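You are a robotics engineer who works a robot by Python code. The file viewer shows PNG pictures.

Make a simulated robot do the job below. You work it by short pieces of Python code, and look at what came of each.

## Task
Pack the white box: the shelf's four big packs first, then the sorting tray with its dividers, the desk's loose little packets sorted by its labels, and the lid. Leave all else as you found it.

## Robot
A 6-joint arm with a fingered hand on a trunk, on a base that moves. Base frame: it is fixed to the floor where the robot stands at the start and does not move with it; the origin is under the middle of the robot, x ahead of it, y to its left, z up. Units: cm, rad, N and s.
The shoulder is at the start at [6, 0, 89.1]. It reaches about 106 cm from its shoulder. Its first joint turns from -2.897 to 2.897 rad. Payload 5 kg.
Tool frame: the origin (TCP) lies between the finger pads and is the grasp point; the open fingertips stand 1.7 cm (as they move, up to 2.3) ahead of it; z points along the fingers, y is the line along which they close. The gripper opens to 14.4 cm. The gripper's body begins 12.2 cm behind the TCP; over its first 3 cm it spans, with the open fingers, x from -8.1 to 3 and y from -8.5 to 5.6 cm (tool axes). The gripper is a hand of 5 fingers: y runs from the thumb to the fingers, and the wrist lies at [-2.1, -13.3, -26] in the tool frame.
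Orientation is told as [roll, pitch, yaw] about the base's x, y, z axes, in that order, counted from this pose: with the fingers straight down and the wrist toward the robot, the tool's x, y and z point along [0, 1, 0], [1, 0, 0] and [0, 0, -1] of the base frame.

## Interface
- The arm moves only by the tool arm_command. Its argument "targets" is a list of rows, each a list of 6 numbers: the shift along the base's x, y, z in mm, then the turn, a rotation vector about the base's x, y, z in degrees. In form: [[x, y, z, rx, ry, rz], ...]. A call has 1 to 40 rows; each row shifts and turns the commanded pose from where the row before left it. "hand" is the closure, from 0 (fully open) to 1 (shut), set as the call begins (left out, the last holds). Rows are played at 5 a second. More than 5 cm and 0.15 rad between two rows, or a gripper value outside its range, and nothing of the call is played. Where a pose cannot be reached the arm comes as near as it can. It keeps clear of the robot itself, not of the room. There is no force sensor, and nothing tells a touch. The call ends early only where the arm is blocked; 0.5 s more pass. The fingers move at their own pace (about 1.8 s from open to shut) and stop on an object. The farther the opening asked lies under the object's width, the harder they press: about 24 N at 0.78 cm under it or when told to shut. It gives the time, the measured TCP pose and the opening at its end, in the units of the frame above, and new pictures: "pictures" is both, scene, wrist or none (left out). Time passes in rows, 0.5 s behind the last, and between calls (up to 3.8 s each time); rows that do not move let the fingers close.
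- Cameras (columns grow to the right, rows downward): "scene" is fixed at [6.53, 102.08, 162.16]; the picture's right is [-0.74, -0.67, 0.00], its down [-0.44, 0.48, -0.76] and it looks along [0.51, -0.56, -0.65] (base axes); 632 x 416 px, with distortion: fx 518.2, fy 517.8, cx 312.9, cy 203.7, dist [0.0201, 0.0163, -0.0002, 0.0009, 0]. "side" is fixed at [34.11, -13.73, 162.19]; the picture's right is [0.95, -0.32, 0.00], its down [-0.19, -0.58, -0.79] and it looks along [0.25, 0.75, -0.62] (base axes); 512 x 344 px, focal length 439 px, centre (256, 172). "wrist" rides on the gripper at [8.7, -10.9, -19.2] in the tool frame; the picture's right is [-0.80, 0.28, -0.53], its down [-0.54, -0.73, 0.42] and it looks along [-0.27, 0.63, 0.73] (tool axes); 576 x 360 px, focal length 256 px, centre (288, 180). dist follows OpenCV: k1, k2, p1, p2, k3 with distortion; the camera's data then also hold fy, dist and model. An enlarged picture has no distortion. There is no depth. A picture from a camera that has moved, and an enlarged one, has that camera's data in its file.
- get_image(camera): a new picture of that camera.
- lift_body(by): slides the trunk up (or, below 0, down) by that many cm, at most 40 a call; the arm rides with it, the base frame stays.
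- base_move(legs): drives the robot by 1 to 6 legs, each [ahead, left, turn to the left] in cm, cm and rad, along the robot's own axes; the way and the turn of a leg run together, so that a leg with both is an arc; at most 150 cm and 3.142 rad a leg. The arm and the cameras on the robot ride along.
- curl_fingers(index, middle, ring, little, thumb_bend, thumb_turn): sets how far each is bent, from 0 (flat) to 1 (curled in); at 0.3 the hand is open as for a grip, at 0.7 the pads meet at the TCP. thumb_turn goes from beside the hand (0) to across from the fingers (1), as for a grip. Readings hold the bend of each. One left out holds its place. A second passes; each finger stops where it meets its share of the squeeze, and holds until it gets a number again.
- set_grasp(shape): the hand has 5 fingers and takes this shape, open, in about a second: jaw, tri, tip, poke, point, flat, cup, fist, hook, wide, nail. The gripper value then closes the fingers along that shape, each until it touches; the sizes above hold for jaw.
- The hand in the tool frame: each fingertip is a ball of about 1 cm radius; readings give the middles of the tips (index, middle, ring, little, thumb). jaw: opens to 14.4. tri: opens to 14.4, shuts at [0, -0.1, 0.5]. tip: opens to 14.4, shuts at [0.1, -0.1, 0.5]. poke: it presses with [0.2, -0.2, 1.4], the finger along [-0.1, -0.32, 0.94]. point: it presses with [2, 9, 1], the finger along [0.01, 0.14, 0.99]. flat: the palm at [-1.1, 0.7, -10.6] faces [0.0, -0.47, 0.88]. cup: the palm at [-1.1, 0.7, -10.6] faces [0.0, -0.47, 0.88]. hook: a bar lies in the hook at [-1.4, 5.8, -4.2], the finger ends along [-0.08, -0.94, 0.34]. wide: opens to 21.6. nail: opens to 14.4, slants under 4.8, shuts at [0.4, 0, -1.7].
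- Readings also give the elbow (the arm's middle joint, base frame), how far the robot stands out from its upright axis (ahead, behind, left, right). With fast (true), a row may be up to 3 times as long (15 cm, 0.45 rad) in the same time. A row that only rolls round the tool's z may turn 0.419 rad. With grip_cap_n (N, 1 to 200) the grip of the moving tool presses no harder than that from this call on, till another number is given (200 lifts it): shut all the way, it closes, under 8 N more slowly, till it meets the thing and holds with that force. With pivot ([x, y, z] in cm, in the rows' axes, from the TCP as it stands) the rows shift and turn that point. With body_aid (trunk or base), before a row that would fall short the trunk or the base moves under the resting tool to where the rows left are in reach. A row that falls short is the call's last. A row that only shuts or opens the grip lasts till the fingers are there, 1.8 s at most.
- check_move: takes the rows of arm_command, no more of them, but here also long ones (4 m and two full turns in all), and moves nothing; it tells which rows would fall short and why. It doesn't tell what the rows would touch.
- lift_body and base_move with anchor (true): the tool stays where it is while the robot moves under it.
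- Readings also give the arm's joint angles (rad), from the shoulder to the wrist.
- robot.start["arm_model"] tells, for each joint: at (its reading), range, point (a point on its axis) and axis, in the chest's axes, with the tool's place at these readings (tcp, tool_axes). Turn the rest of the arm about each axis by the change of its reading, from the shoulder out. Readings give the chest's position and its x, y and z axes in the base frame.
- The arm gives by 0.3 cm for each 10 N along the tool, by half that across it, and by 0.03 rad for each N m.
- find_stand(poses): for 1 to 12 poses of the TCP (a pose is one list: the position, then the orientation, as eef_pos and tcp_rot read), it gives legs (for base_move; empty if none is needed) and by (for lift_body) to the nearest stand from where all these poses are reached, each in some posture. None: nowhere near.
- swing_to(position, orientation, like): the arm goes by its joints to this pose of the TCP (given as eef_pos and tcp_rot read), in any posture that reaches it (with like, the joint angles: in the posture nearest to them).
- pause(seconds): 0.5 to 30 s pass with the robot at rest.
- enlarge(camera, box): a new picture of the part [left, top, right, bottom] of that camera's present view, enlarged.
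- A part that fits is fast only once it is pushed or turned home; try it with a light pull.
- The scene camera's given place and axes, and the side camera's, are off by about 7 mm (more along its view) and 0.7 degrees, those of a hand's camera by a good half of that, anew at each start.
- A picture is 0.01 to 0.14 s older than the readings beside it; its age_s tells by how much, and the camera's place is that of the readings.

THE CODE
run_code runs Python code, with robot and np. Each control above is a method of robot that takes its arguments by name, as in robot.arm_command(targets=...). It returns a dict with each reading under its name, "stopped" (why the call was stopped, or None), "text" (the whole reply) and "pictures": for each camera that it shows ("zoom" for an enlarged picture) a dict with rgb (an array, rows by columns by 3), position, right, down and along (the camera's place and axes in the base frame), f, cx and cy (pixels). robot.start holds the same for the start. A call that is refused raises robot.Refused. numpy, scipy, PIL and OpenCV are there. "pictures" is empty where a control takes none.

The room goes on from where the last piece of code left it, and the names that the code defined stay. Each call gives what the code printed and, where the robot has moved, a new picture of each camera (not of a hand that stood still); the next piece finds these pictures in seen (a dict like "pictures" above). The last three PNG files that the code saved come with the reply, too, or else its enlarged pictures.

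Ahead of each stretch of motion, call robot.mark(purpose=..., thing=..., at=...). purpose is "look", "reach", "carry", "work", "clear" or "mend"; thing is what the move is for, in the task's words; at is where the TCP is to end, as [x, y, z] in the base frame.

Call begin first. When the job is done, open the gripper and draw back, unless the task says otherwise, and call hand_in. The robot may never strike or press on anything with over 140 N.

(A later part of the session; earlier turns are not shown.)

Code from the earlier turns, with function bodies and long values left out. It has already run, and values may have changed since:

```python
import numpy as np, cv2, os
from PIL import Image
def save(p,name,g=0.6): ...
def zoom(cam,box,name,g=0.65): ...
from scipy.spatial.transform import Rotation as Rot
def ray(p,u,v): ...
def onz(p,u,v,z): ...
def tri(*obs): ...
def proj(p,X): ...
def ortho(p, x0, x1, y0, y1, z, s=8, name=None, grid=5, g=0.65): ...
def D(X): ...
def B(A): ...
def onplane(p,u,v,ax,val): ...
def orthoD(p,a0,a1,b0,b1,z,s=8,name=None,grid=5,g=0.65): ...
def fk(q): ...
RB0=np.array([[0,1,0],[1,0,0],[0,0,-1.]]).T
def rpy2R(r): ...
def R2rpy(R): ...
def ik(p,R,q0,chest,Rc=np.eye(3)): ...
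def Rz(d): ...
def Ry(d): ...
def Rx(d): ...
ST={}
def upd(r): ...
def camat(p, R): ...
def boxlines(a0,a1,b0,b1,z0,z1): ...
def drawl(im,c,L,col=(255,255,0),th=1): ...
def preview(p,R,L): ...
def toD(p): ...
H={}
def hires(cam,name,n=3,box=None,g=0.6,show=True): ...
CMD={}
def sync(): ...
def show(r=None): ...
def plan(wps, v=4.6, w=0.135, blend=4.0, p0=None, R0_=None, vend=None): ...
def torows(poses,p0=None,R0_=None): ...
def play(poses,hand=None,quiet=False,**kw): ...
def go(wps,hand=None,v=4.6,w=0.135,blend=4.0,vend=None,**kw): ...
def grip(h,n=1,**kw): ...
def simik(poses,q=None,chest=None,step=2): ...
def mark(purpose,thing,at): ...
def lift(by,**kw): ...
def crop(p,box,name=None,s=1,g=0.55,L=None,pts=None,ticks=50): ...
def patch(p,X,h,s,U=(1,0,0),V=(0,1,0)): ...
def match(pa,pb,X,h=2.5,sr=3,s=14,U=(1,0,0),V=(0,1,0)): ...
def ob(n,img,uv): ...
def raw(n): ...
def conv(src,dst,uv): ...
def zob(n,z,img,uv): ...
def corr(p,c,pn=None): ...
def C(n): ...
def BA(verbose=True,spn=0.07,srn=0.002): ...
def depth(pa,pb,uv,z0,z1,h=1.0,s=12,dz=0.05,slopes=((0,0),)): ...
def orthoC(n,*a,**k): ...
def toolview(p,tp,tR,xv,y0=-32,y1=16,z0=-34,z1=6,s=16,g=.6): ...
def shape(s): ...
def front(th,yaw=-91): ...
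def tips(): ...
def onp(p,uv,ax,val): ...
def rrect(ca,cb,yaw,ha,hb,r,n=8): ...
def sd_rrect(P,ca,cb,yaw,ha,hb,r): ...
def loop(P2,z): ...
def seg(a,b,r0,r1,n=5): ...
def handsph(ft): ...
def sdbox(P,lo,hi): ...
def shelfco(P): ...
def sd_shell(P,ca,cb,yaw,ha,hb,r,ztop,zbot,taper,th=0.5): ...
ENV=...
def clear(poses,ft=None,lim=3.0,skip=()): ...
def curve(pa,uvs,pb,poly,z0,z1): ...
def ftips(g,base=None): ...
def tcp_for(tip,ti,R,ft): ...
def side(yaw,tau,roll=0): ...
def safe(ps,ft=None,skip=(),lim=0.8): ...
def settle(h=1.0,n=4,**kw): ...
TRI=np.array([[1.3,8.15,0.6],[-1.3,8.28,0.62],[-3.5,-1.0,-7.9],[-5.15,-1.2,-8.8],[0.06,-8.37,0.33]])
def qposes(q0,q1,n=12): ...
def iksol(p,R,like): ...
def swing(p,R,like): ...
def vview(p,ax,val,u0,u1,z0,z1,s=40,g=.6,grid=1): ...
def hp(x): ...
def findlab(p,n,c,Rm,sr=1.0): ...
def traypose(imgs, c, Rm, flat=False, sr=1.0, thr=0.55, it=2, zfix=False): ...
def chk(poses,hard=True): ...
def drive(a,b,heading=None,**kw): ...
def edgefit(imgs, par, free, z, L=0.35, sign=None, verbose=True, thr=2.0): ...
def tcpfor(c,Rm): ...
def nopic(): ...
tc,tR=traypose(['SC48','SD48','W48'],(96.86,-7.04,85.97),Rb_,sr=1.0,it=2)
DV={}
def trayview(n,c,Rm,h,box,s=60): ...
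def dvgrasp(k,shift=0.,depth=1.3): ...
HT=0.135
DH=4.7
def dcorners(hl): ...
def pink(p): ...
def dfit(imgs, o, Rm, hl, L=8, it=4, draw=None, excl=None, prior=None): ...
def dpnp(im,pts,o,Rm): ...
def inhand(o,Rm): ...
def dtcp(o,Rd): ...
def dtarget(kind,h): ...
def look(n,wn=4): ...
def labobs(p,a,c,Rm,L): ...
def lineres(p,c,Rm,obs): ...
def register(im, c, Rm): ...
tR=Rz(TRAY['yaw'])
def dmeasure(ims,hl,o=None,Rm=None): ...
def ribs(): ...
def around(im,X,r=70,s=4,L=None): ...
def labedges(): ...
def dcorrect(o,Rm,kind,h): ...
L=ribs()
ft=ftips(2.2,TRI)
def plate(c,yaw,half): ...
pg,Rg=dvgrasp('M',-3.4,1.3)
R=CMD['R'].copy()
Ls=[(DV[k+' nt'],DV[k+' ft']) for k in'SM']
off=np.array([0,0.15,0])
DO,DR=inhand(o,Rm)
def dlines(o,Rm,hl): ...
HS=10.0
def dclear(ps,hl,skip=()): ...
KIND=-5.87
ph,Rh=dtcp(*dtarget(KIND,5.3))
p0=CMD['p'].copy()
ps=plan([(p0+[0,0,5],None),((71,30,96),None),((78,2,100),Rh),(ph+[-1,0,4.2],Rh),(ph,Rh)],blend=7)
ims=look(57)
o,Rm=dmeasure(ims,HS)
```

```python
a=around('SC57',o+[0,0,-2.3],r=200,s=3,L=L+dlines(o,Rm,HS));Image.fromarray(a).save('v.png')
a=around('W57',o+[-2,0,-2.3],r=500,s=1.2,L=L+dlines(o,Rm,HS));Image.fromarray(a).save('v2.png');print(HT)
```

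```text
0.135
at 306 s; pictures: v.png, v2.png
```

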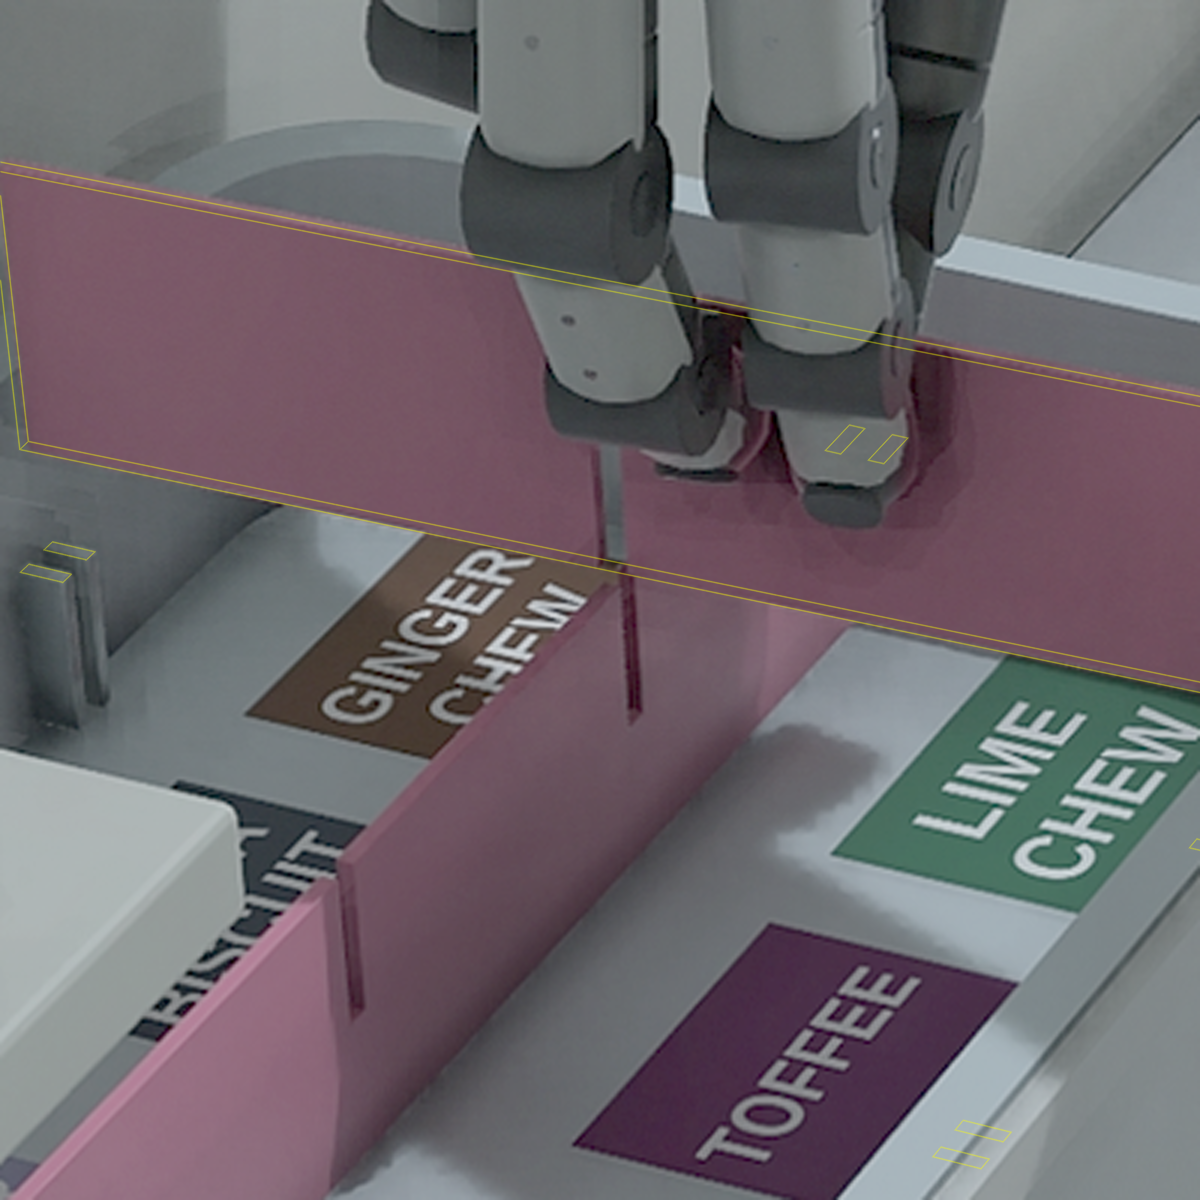

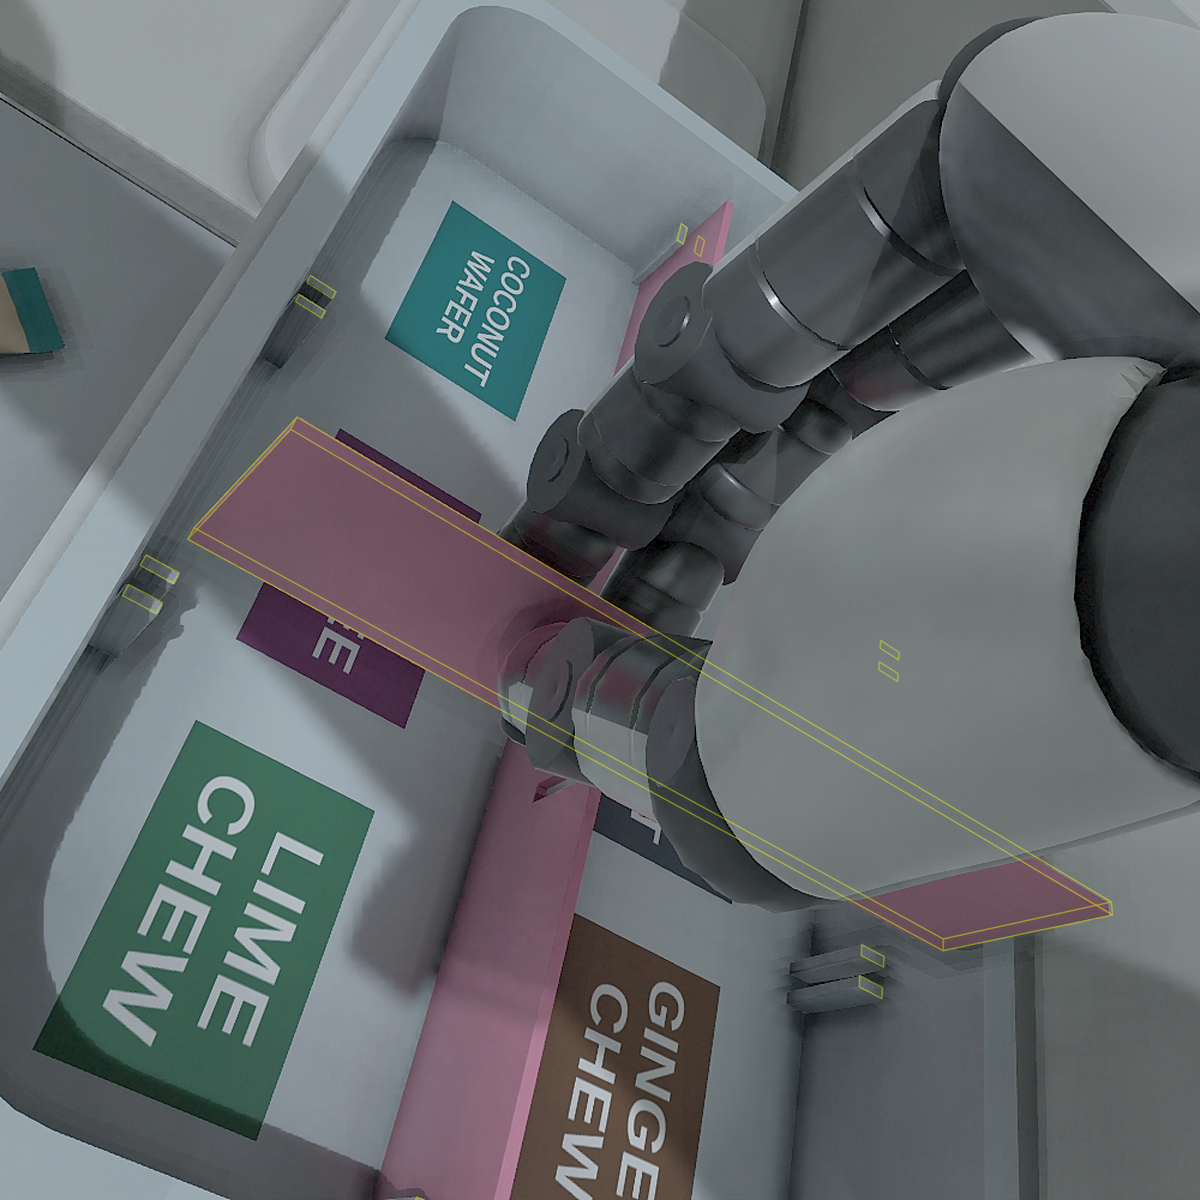

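```python
p,R=dcorrect(o,Rm,KIND,5.0);print(p-CMD['p'],Rot.from_matrix(R@CMD['R'].T).as_rotvec(degrees=True))
play([(p,R)]+[(p-[0,0,d],R) for d in(.2,.8,1.5,2.0)])
ims=look(58)[:2];o0,R0=dtarget(KIND,3.0);o,Rm=dmeasure(ims,HS,o0,R0);inhand(o,Rm)
Image.fromarray(np.vstack([np.hstack([around(im,tc+tR@[s*9.9,KIND,3],r=100,s=2,L=L+dlines(o,Rm,HS)) for s in(1,0,-1)]) for im in ims])).save('v.png')
```

```text
[-0.17 -0.09  0.01] [-0.38 -0.85 -0.93]
t 307.7 p [ 93.75 -13.1   93.05] err [ 0.14 -0.18  0.09] rerr [0.15 0.28 0.02] open 0.0 q [ 0.33  0.93  0.    0.83  0.06  1.99 -2.58] chest [ 21.18  -5.64 103.06] stopped None
W58 155 med 0.2 [ 0.2  -0.03  0.16] [-0.17  0.1  -0.09]
SC58 101 med 0.2 [-0.04  0.08  0.07] [-0.01 -0.01  0.01]
{'W58': (111, 0.26), 'SC58': (108, 0.99)}
bottom ends [-10.    -5.96   3.32  10.    -5.8    3.49] top ends [-10.04  -5.95   8.02   9.96  -5.79   8.19]
in hand [-3.25  0.45 -1.01] [ 6.07  0.66 -2.26]
at 308 s; pictures: scene, wrist, side, v.png
```

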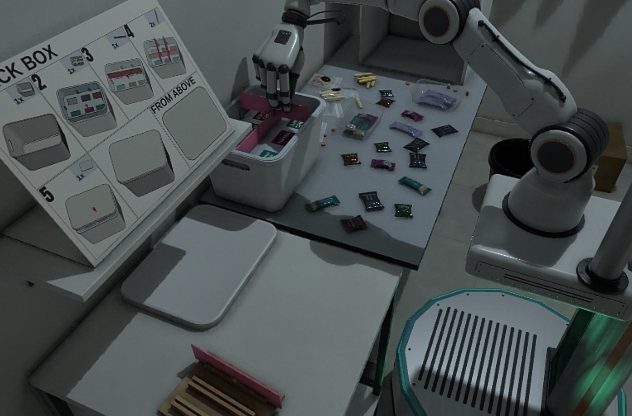

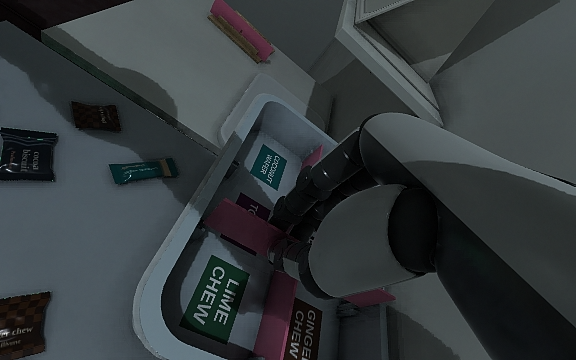

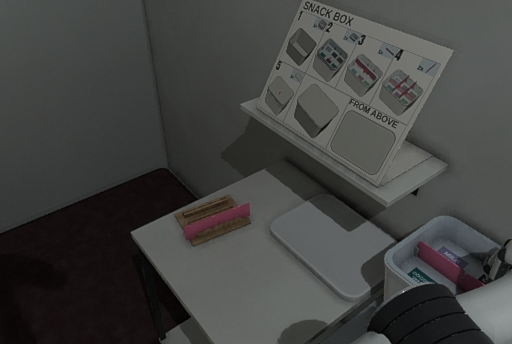

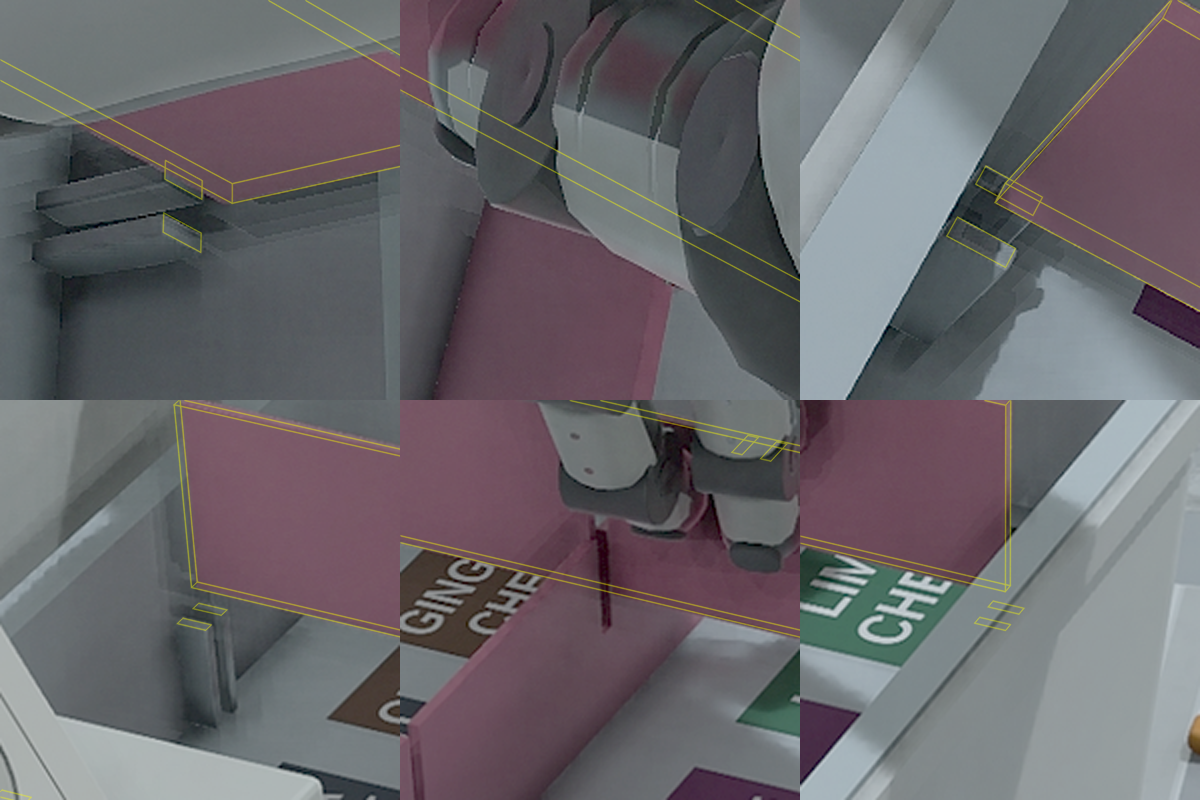

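```python
p,R=dcorrect(o,Rm,KIND,3.3);R=Rot.from_rotvec([0,0,Rot.from_matrix(R@CMD['R'].T).as_rotvec()[2]]).as_matrix()@CMD['R'];print(p-CMD['p'],Rot.from_matrix(R@CMD['R'].T).as_rotvec(degrees=True))
play([(p,R)]+[(p-[0,0,d],R) for d in(.3,.7,1.1,1.5)])
ims=look(59)[:2];o0,R0=dtarget(KIND,1.8);o,Rm=dmeasure(ims,HS,o0,R0);inhand(o,Rm)
Image.fromarray(np.vstack([np.hstack([around(im,tc+tR@[s*9.9,KIND,3],r=100,s=2,L=L+dlines(o,Rm,HS)) for s in(1,0,-1)]) for im in ims])).save('v.png')
```

```text
[ 0.03  0.03 -0.08] [-0.    0.   -0.46]
t 309.0 p [ 93.9  -13.11  91.45] err [ 0.25 -0.23  0.07] rerr [ 0.27  0.33 -0.21] open 0.0 q [ 0.33  0.93  0.    0.85  0.09  1.94 -2.57] chest [ 21.17  -5.65 103.06] stopped None
W59 139 med 0.18 [0.14 0.13 0.07] [-0.02 -0.04 -0.02]
SC59 96 med 0.23 [-0.39  0.05  0.05] [ 0.   -0.02 -0.02]
{'W59': (81, 0.14), 'SC59': (80, 0.94)}
bottom ends [-10.04  -5.91   1.61   9.96  -5.97   1.8 ] top ends [-10.09  -5.9    6.31   9.91  -5.96   6.5 ]
in hand [-3.06  0.43 -0.92] [ 6.2   0.56 -2.31]
at 309 s; pictures: scene, wrist, side, v.png
```

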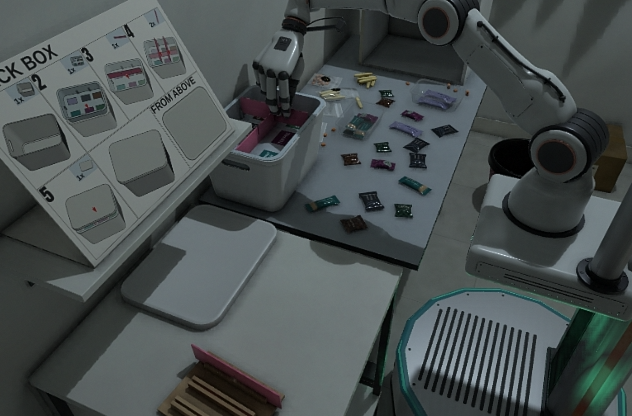

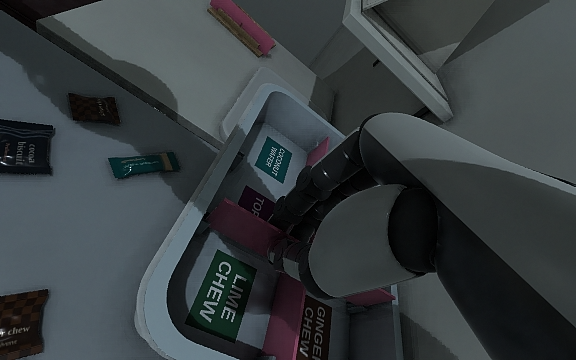

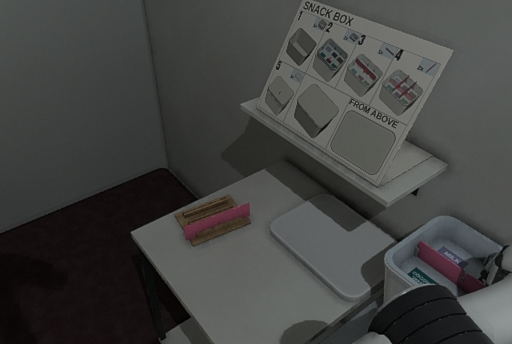

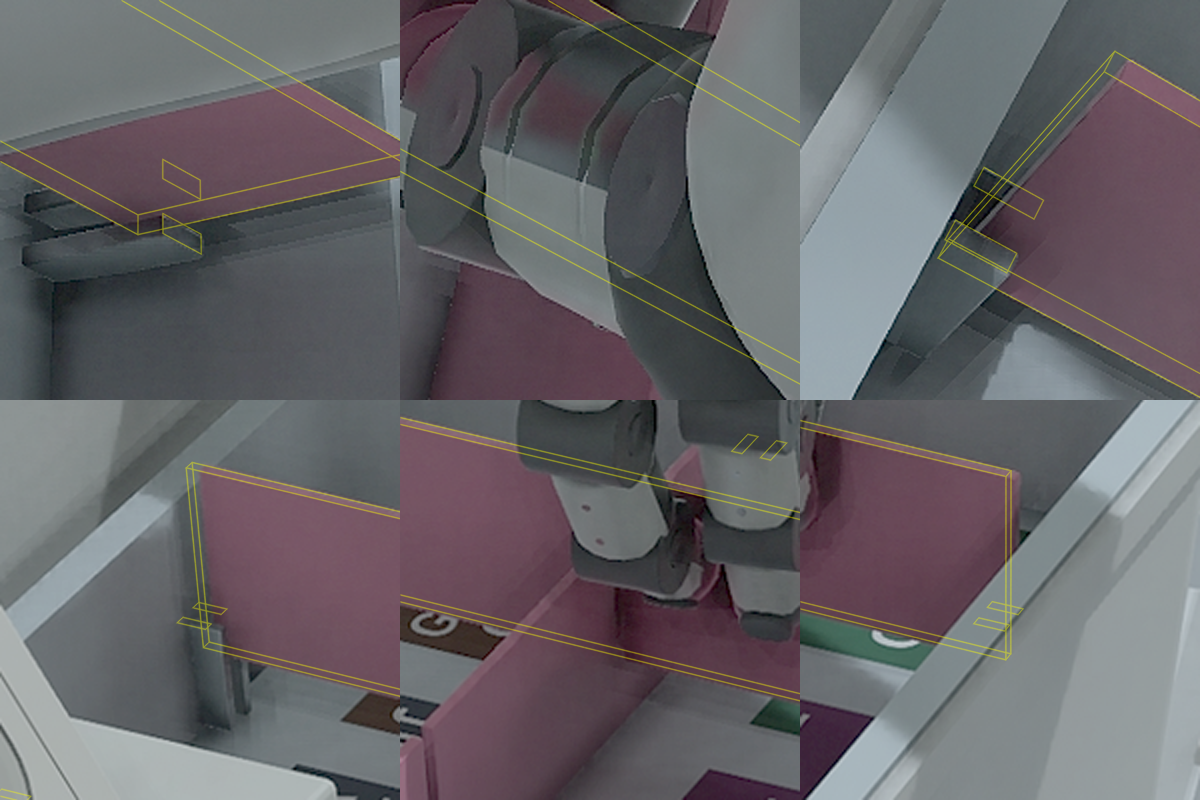

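```python
p,R=CMD['p'].copy(),CMD['R'].copy()
mark('work','short divider',p-[0,0,2.05])
play([(p-[0,0,d],R) for d in(.5,1.0,1.5,1.85,2.1)])
ims=look(60)[:2];o0,R0=dtarget(KIND,0);o,Rm=dmeasure(ims,HS,o0,R0);inhand(o,Rm)
Image.fromarray(np.vstack([np.hstack([around(im,tc+tR@[s*9.9,KIND,2.5],r=100,s=2,L=L+dlines(o0,R0,HS)) for s in(1,0,-1)]) for im in ims])).save('v.png')
```

```text
t 310.3 p [ 93.62 -13.    89.72] err [-0.02 -0.11  0.44] rerr [ 0.32  0.15 -0.28] open 0.0 q [ 0.33  0.94  0.    0.89  0.11  1.9  -2.58] chest [ 21.11  -5.64 103.09] stopped None
W60 130 med 0.19 [0.27 0.01 0.04] [ 0.04 -0.05  0.04]
SC60 64 med 0.2 [-0.37 -0.01  0.02] [-0.01 -0.    0.02]
{'W60': (73, 0.31), 'SC60': (64, 0.34)}
bottom ends [-9.97 -5.98  0.04 10.03 -5.85  0.08] top ends [-9.98 -5.89  4.74 10.02 -5.76  4.78]
in hand [-3.45  0.45 -0.99] [ 7.24  1.25 -2.89]
at 310 s; pictures: scene, wrist, side, v.png
```

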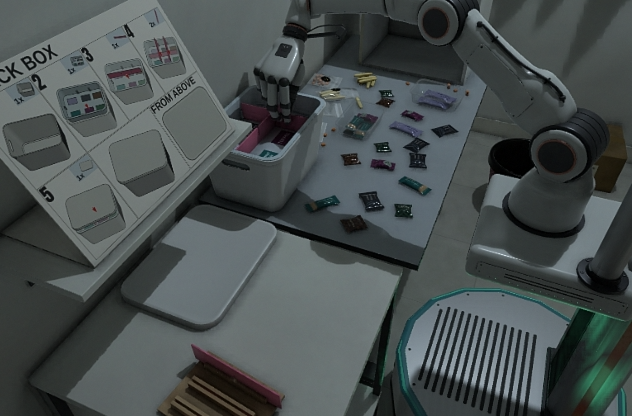

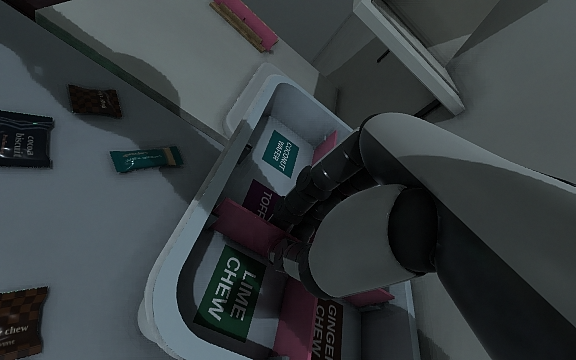

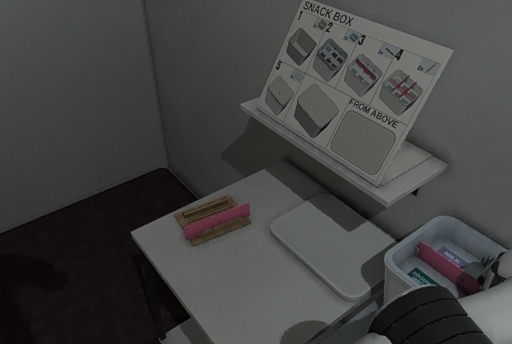

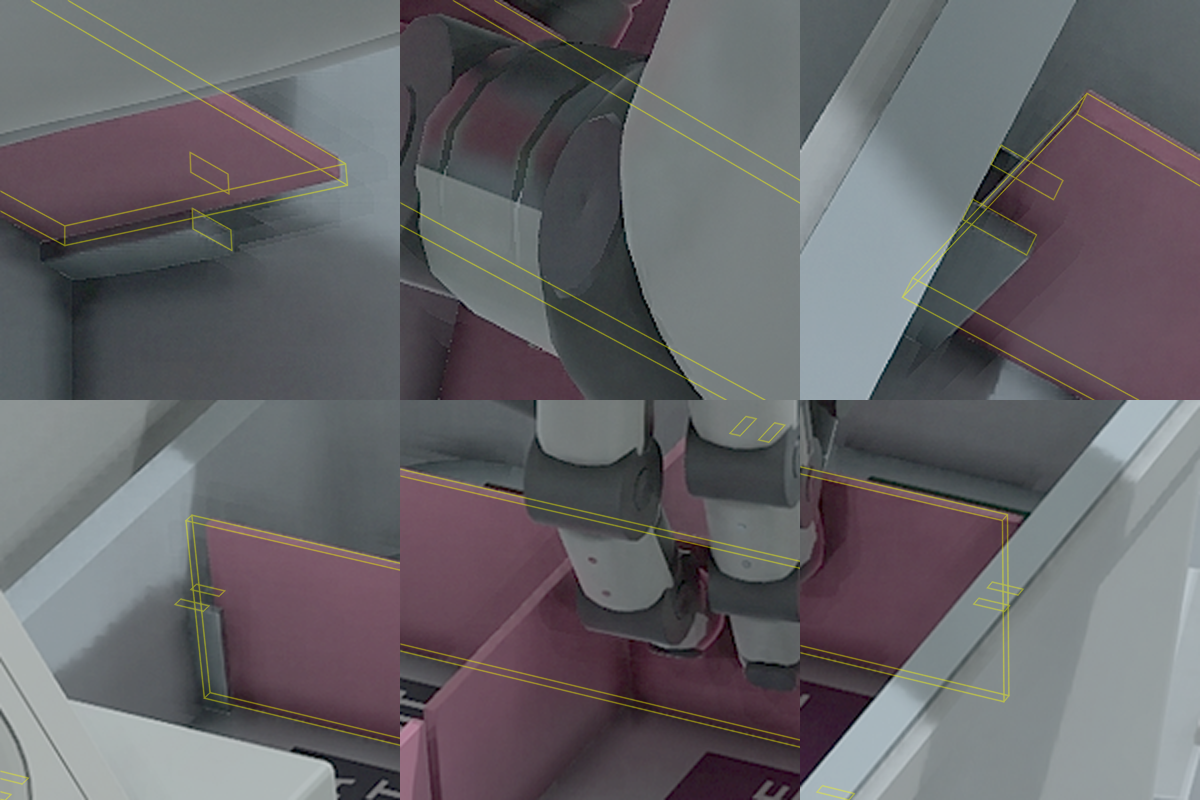

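```python
ENV['div2']=plate(tc+[0,-5.87,2.35],0,(10,.15,2.35))
p0=CMD['p'].copy();R=CMD['R'].copy()
pg,Rg=dvgrasp('S',-3.5,1.3);Rg=Rg@Rx(0)
mark('clear','short divider',p0+[0,0,4])
play([(p0+[0,0,.15],R),(p0+[0,0,.3],R),(p0+[0,0,.4],R)],hand=0.84)
assert ST['opening']>1.2
ps=plan([(p0+[0,0,4],None),(p0+[-4,1,8],None),((76,4,97),None),(pg+[0,-8,12],Rg),(pg+[0,0,7],Rg),(pg+off+[0,0,3],Rg)],blend=6)
ps2=plan([(p0+[0,0,4],None),(p0+[-4,1,8],None),((76,4,97),None),(pg+[0,-8,12],Rg),(pg+off+[0,0,7],Rg),(pg+off,Rg)],blend=6,vend=.7)
safe(ps2,ft,skip=('divL','div2','divS'));clear(ps2,ft);chk(ps2)
mark('reach','short divider',pg)
play(ps2);print(tips())
hires('wrist','W61',n=4,box=(90,90,450,360),show=False)
crop(C('W61'),(0,0,H['W61']['rgb'].shape[1],H['W61']['rgb'].shape[0]),'v',s=.6,L=Ls[:1],pts=tips());None
```

```text
t 311.3 p [ 93.82 -13.19  89.72] err [ 0.17 -0.3   0.04] rerr [ 0.27  0.33 -0.21] open 1.67 q [ 0.33  0.94  0.    0.88  0.1   1.91 -2.58] chest [ 21.16  -5.65 103.06] stopped None
clear {} of 23
clear {'divL': (0.9, 'middle', 0), 'div2': (1.0, 'middle', 0), 'divS': (0.8, 'thumb', 21)} of 23
every row is in reach
t 316.5 p [69.49 52.85 77.97] err [-0.01 -0.07  0.09] rerr [ 0.07  0.05 -0.28] open 2.33 q [-0.8   0.74  0.    1.51  0.79  0.56 -1.53] chest [ 21.02  -5.35 102.88] stopped None
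[[68.62 55.23 77.44]
 [70.99 54.85 77.56]
 [72.64 51.1  85.76]
 [74.47 50.72 86.77]
 [69.18 50.62 77.5 ]]
at 316 s; pictures: scene, wrist, side, v.png
```

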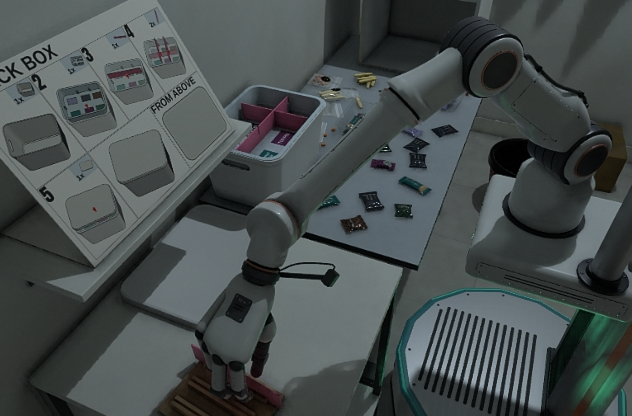

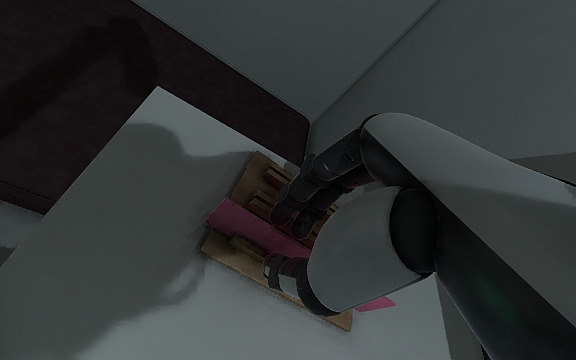

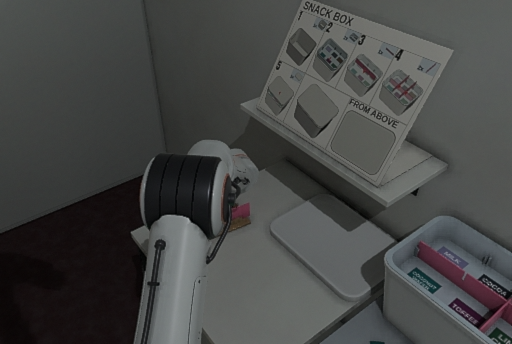

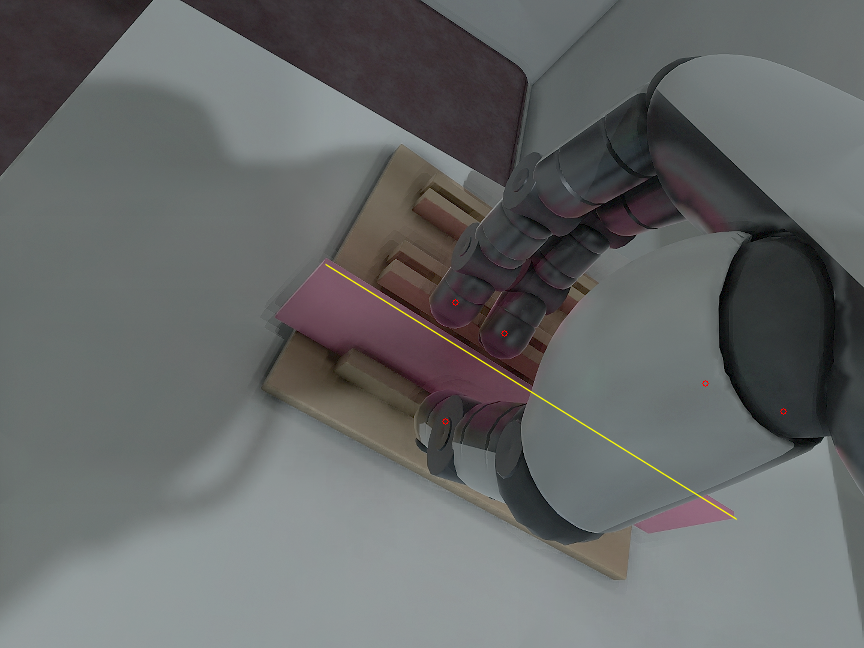

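```python
grip(1,n=7,grip_cap_n=14);print(ST['fingertips'])
del ENV['divS']
DO=np.array([-3.4,0.3,-0.97]);DR=Rot.from_euler('xyz',[6.1,0.7,-1.9],degrees=True).as_matrix()
KIND=2.97
ph,Rh=dtcp(*dtarget(KIND,6.0));p0=CMD['p'].copy()
ps=plan([(pg+off+[0,0,4.0],None)],v=2.0,vend=2.0)+plan([(p0+[0,0,8],None),((70,30,96),None),((76,2,100),Rh),(ph+[-1,0,3.5],Rh),(ph,Rh)],blend=7,p0=pg+off+[0,0,4.0])
safe(ps);r=dclear(ps,HS);assert r.get('ledge',(3,))[0]>1.5;chk(ps)
mark('carry','short divider',ph-[0,0,6])
play(ps)
def dmeasure2(n,hl,o=None,Rm=None):
    ims=look(n);register(ims[0],tc,tR)
    o,Rm=dfit(ims,ST['p']+ST['R']@DO if o is None else o,ST['R']@DR if Rm is None else Rm,hl,L=10)
    e=(o+np.array([[hl,0,DH],[-hl,0,DH],[hl,0,0],[-hl,0,0]])@Rm.T-tc)@tR;print('bottom ends',e[:2].ravel(),'top ends',e[2:].ravel());inhand(o,Rm)
    Image.fromarray(np.vstack([np.hstack([around(im,o+Rm@[s*9.9,0,3.5],r=100,s=2,L=L+dlines(o,Rm,HS)) for s in(-1,0,1)]) for im in ims])).save('v.png')
    return o,Rm
o,Rm=dmeasure2(62,HS)
```

```text
t 319.3 p [69.51 52.84 77.97] err [ 0.01 -0.08  0.09] rerr [ 0.07  0.05 -0.4 ] open 0.02 q [-0.8   0.74  0.    1.51  0.79  0.56 -1.53] chest [ 21.03  -5.36 102.87] stopped None
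[[  1.37   0.76   0.49]
 [ -1.3    0.86   0.52]
 [ -3.48  -0.75  -9.34]
 [ -5.24  -0.69 -10.  ]
 [ -0.02  -1.01   0.41]]
clear {} of 23
divider clear {'table': (1.5, 0), 'ledge': (2.7, 14), 'wall': (2.5, 22), 'box': (1.5, 22), 'tray': (0.6, 22), 'divL': (1.3, 22)}
every row is in reach
t 324.4 p [93.7  -4.27 95.58] err [ 0.03 -0.17 -0.14] rerr [ 0.14  0.32 -0.1 ] open 0.01 q [ 0.21  0.82  0.    0.94  0.14  1.87 -2.43] chest [ 21.04  -5.55 102.99] stopped None
W62 94 med 0.19 [0.19 0.18 0.1 ] [-0.11  0.01  0.03]
{'W62': (115, 0.27), 'SC62': (63, 0.23), 'SD62': (0, 9.0)}
bottom ends [-9.96  3.04  5.69 10.04  2.81  5.62] top ends [-9.94  2.99 10.39 10.05  2.76 10.32]
in hand [-3.41  0.36 -0.78] [ 5.62  0.52 -1.35]
at 324 s; pictures: scene, wrist, side, v.png
```

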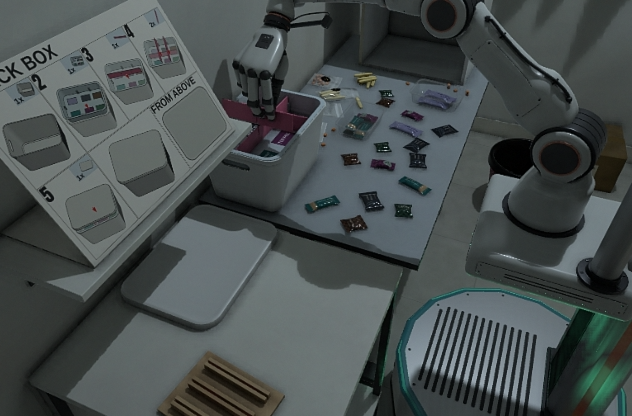

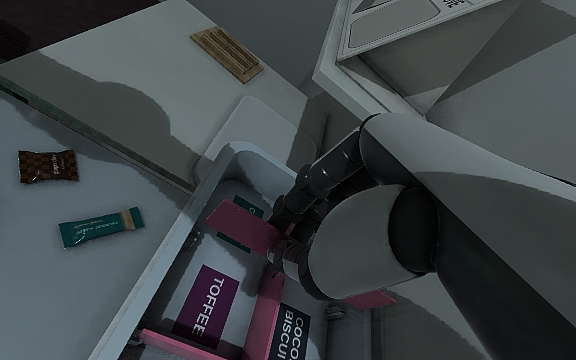

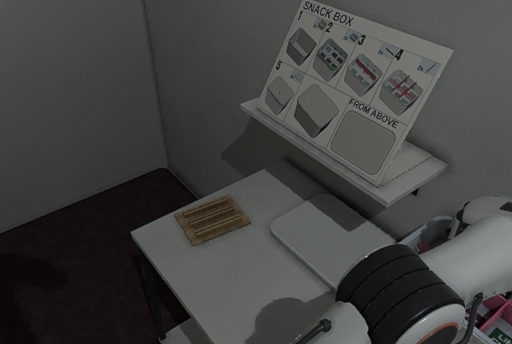

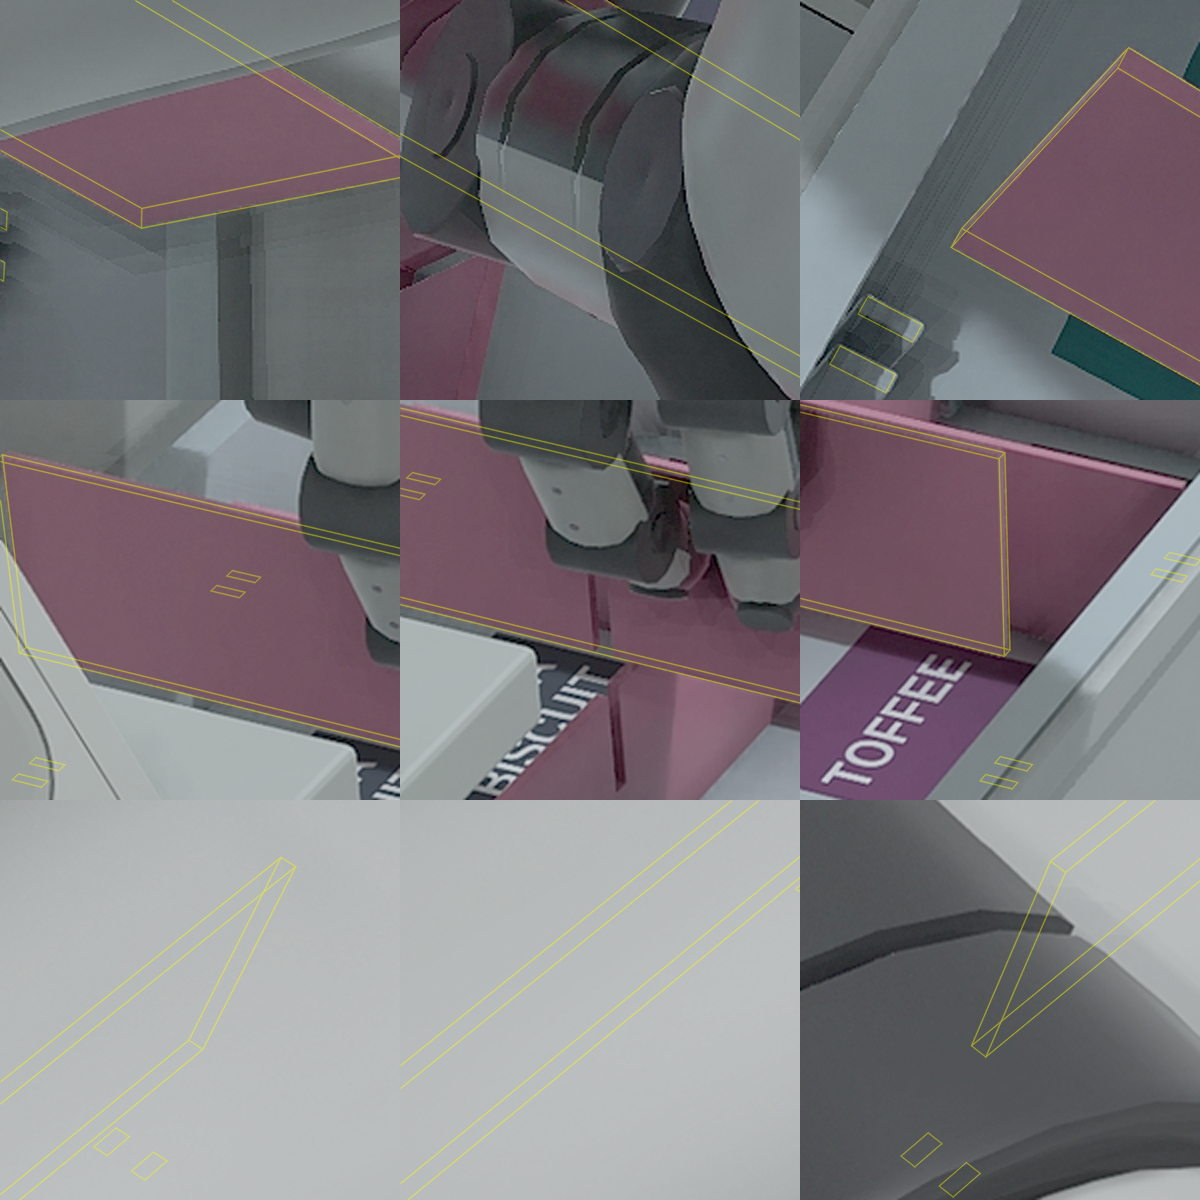

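```python
p,R=dcorrect(o,Rm,KIND,5.3);print(p-CMD['p'],Rot.from_matrix(R@CMD['R'].T).as_rotvec(degrees=True))
play([(p,R)]+[(p-[0,0,d],R) for d in(.5,1.2,1.9,2.4)])
o,Rm=dmeasure2(63,HS,*dtarget(KIND,3.0))
```

```text
[-0.05  0.05 -0.37] [-0.63 -0.2   0.67]
t 325.7 p [93.65 -4.22 92.82] err [ 0.03 -0.17 -0.14] rerr [-0.   -0.03  0.03] open 0.02 q [ 0.2   0.83  0.    0.99  0.17  1.81 -2.45] chest [ 21.06  -5.56 102.98] stopped None
W63 75 med 0.12 [0.05 0.14 0.23] [ 0.09 -0.13 -0.1 ]
{'W63': (112, 0.14), 'SC63': (22, 1.49), 'SD63': (0, 9.0)}
bottom ends [-9.9   2.8   2.82 10.09  3.03  3.2 ] top ends [-9.99  2.8   7.52 10.    3.03  7.9 ]
in hand [-3.43  0.31 -0.87] [ 5.56 -0.17 -1.95]
at 326 s; pictures: scene, wrist, side, v.png
```

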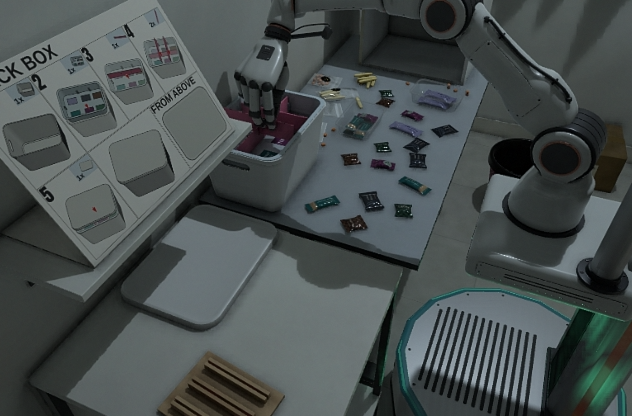

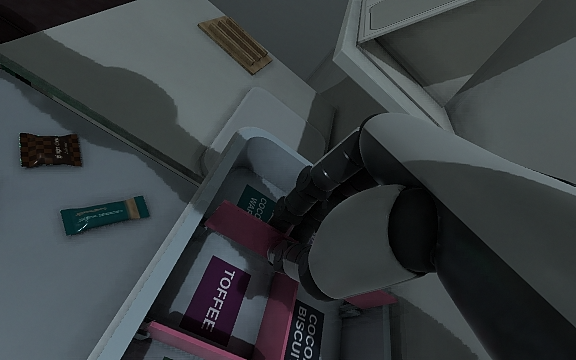

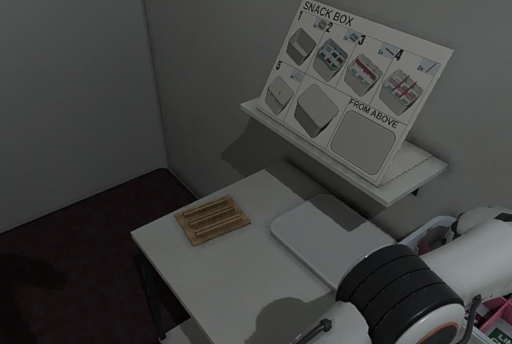

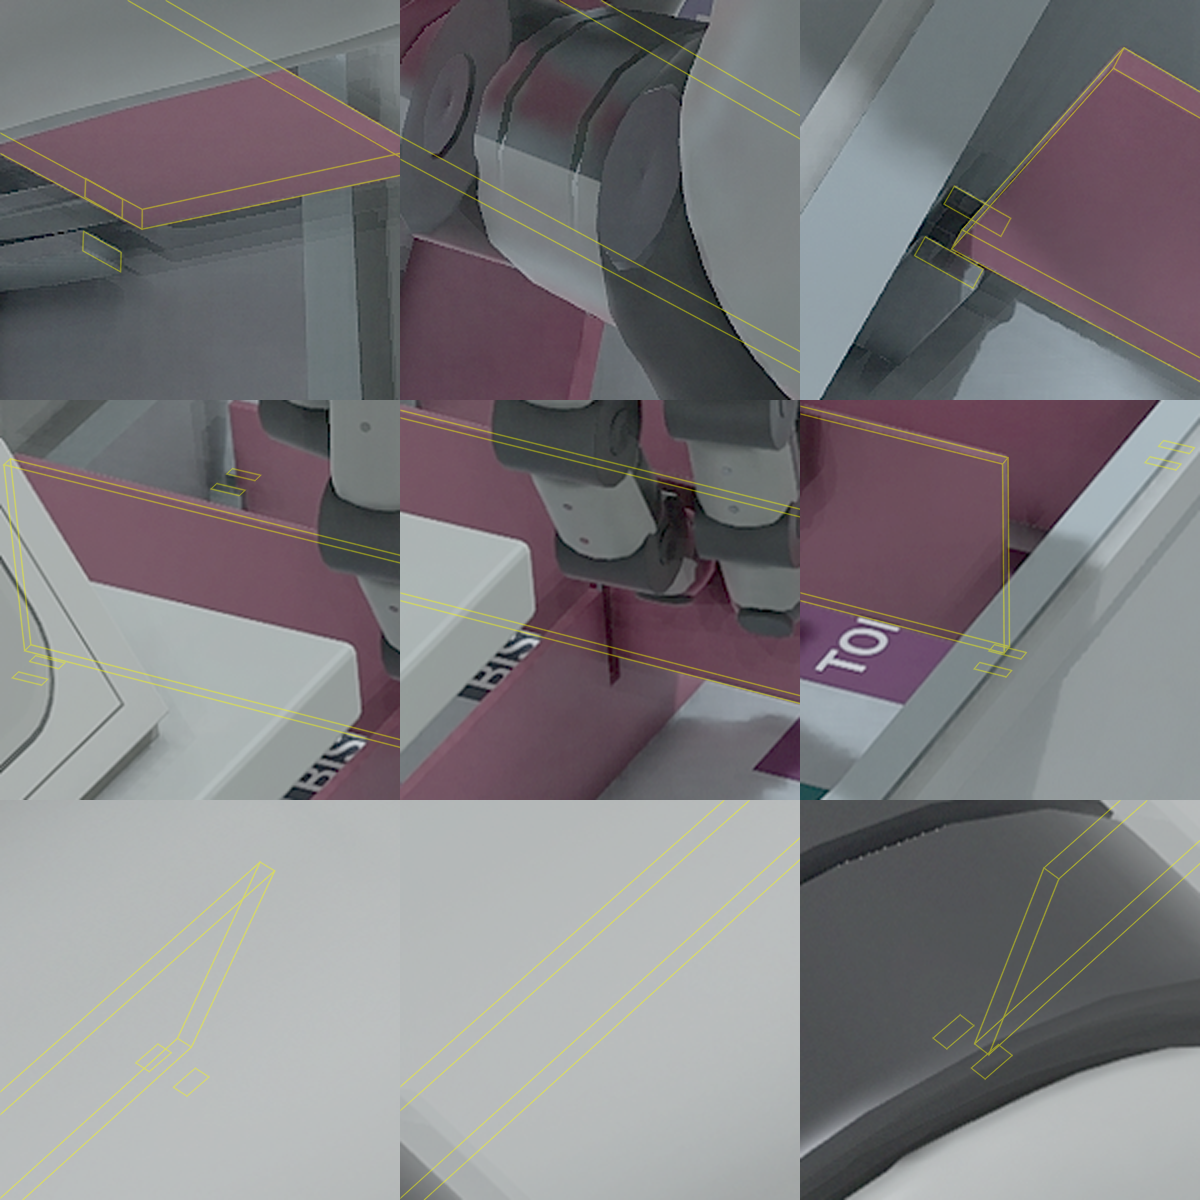

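```python
p,R=dcorrect(o,Rm,KIND,3.0);rv=Rot.from_matrix(R@CMD['R'].T).as_rotvec();print(p-CMD['p'],np.degrees(rv))
R=Rot.from_rotvec(rv*[0,.6,1]).as_matrix()@CMD['R'];p[2]=CMD['p'][2]
play([(p,R),(p,R)]+[(p-[0,0,d],R) for d in(.3,.7,1.1,1.4)])
o,Rm=dmeasure2(64,HS,*dtarget(KIND,1.6))
```

```text
[-0.02  0.09  0.06] [ 0.08  1.1  -0.66]
t 327.3 p [93.7  -4.25 91.41] err [ 0.11 -0.29 -0.15] rerr [ 0.31 -0.02  0.24] open 0.02 q [ 0.2   0.85  0.    1.    0.18  1.79 -2.45] chest [ 21.05  -5.56 102.98] stopped None
W64 78 med 0.16 [ 0.14  0.12 -0.01] [ 0.03 -0.2  -0.03]
{'W64': (102, 0.19), 'SC64': (19, 0.32), 'SD64': (0, 9.0)}
bottom ends [-9.91  2.96  1.55 10.09  3.05  1.65] top ends [-9.94  2.95  6.25 10.06  3.03  6.35]
in hand [-3.41  0.44 -0.89] [ 5.61 -0.04 -1.97]
at 327 s; pictures: scene, wrist, side, v.png
```

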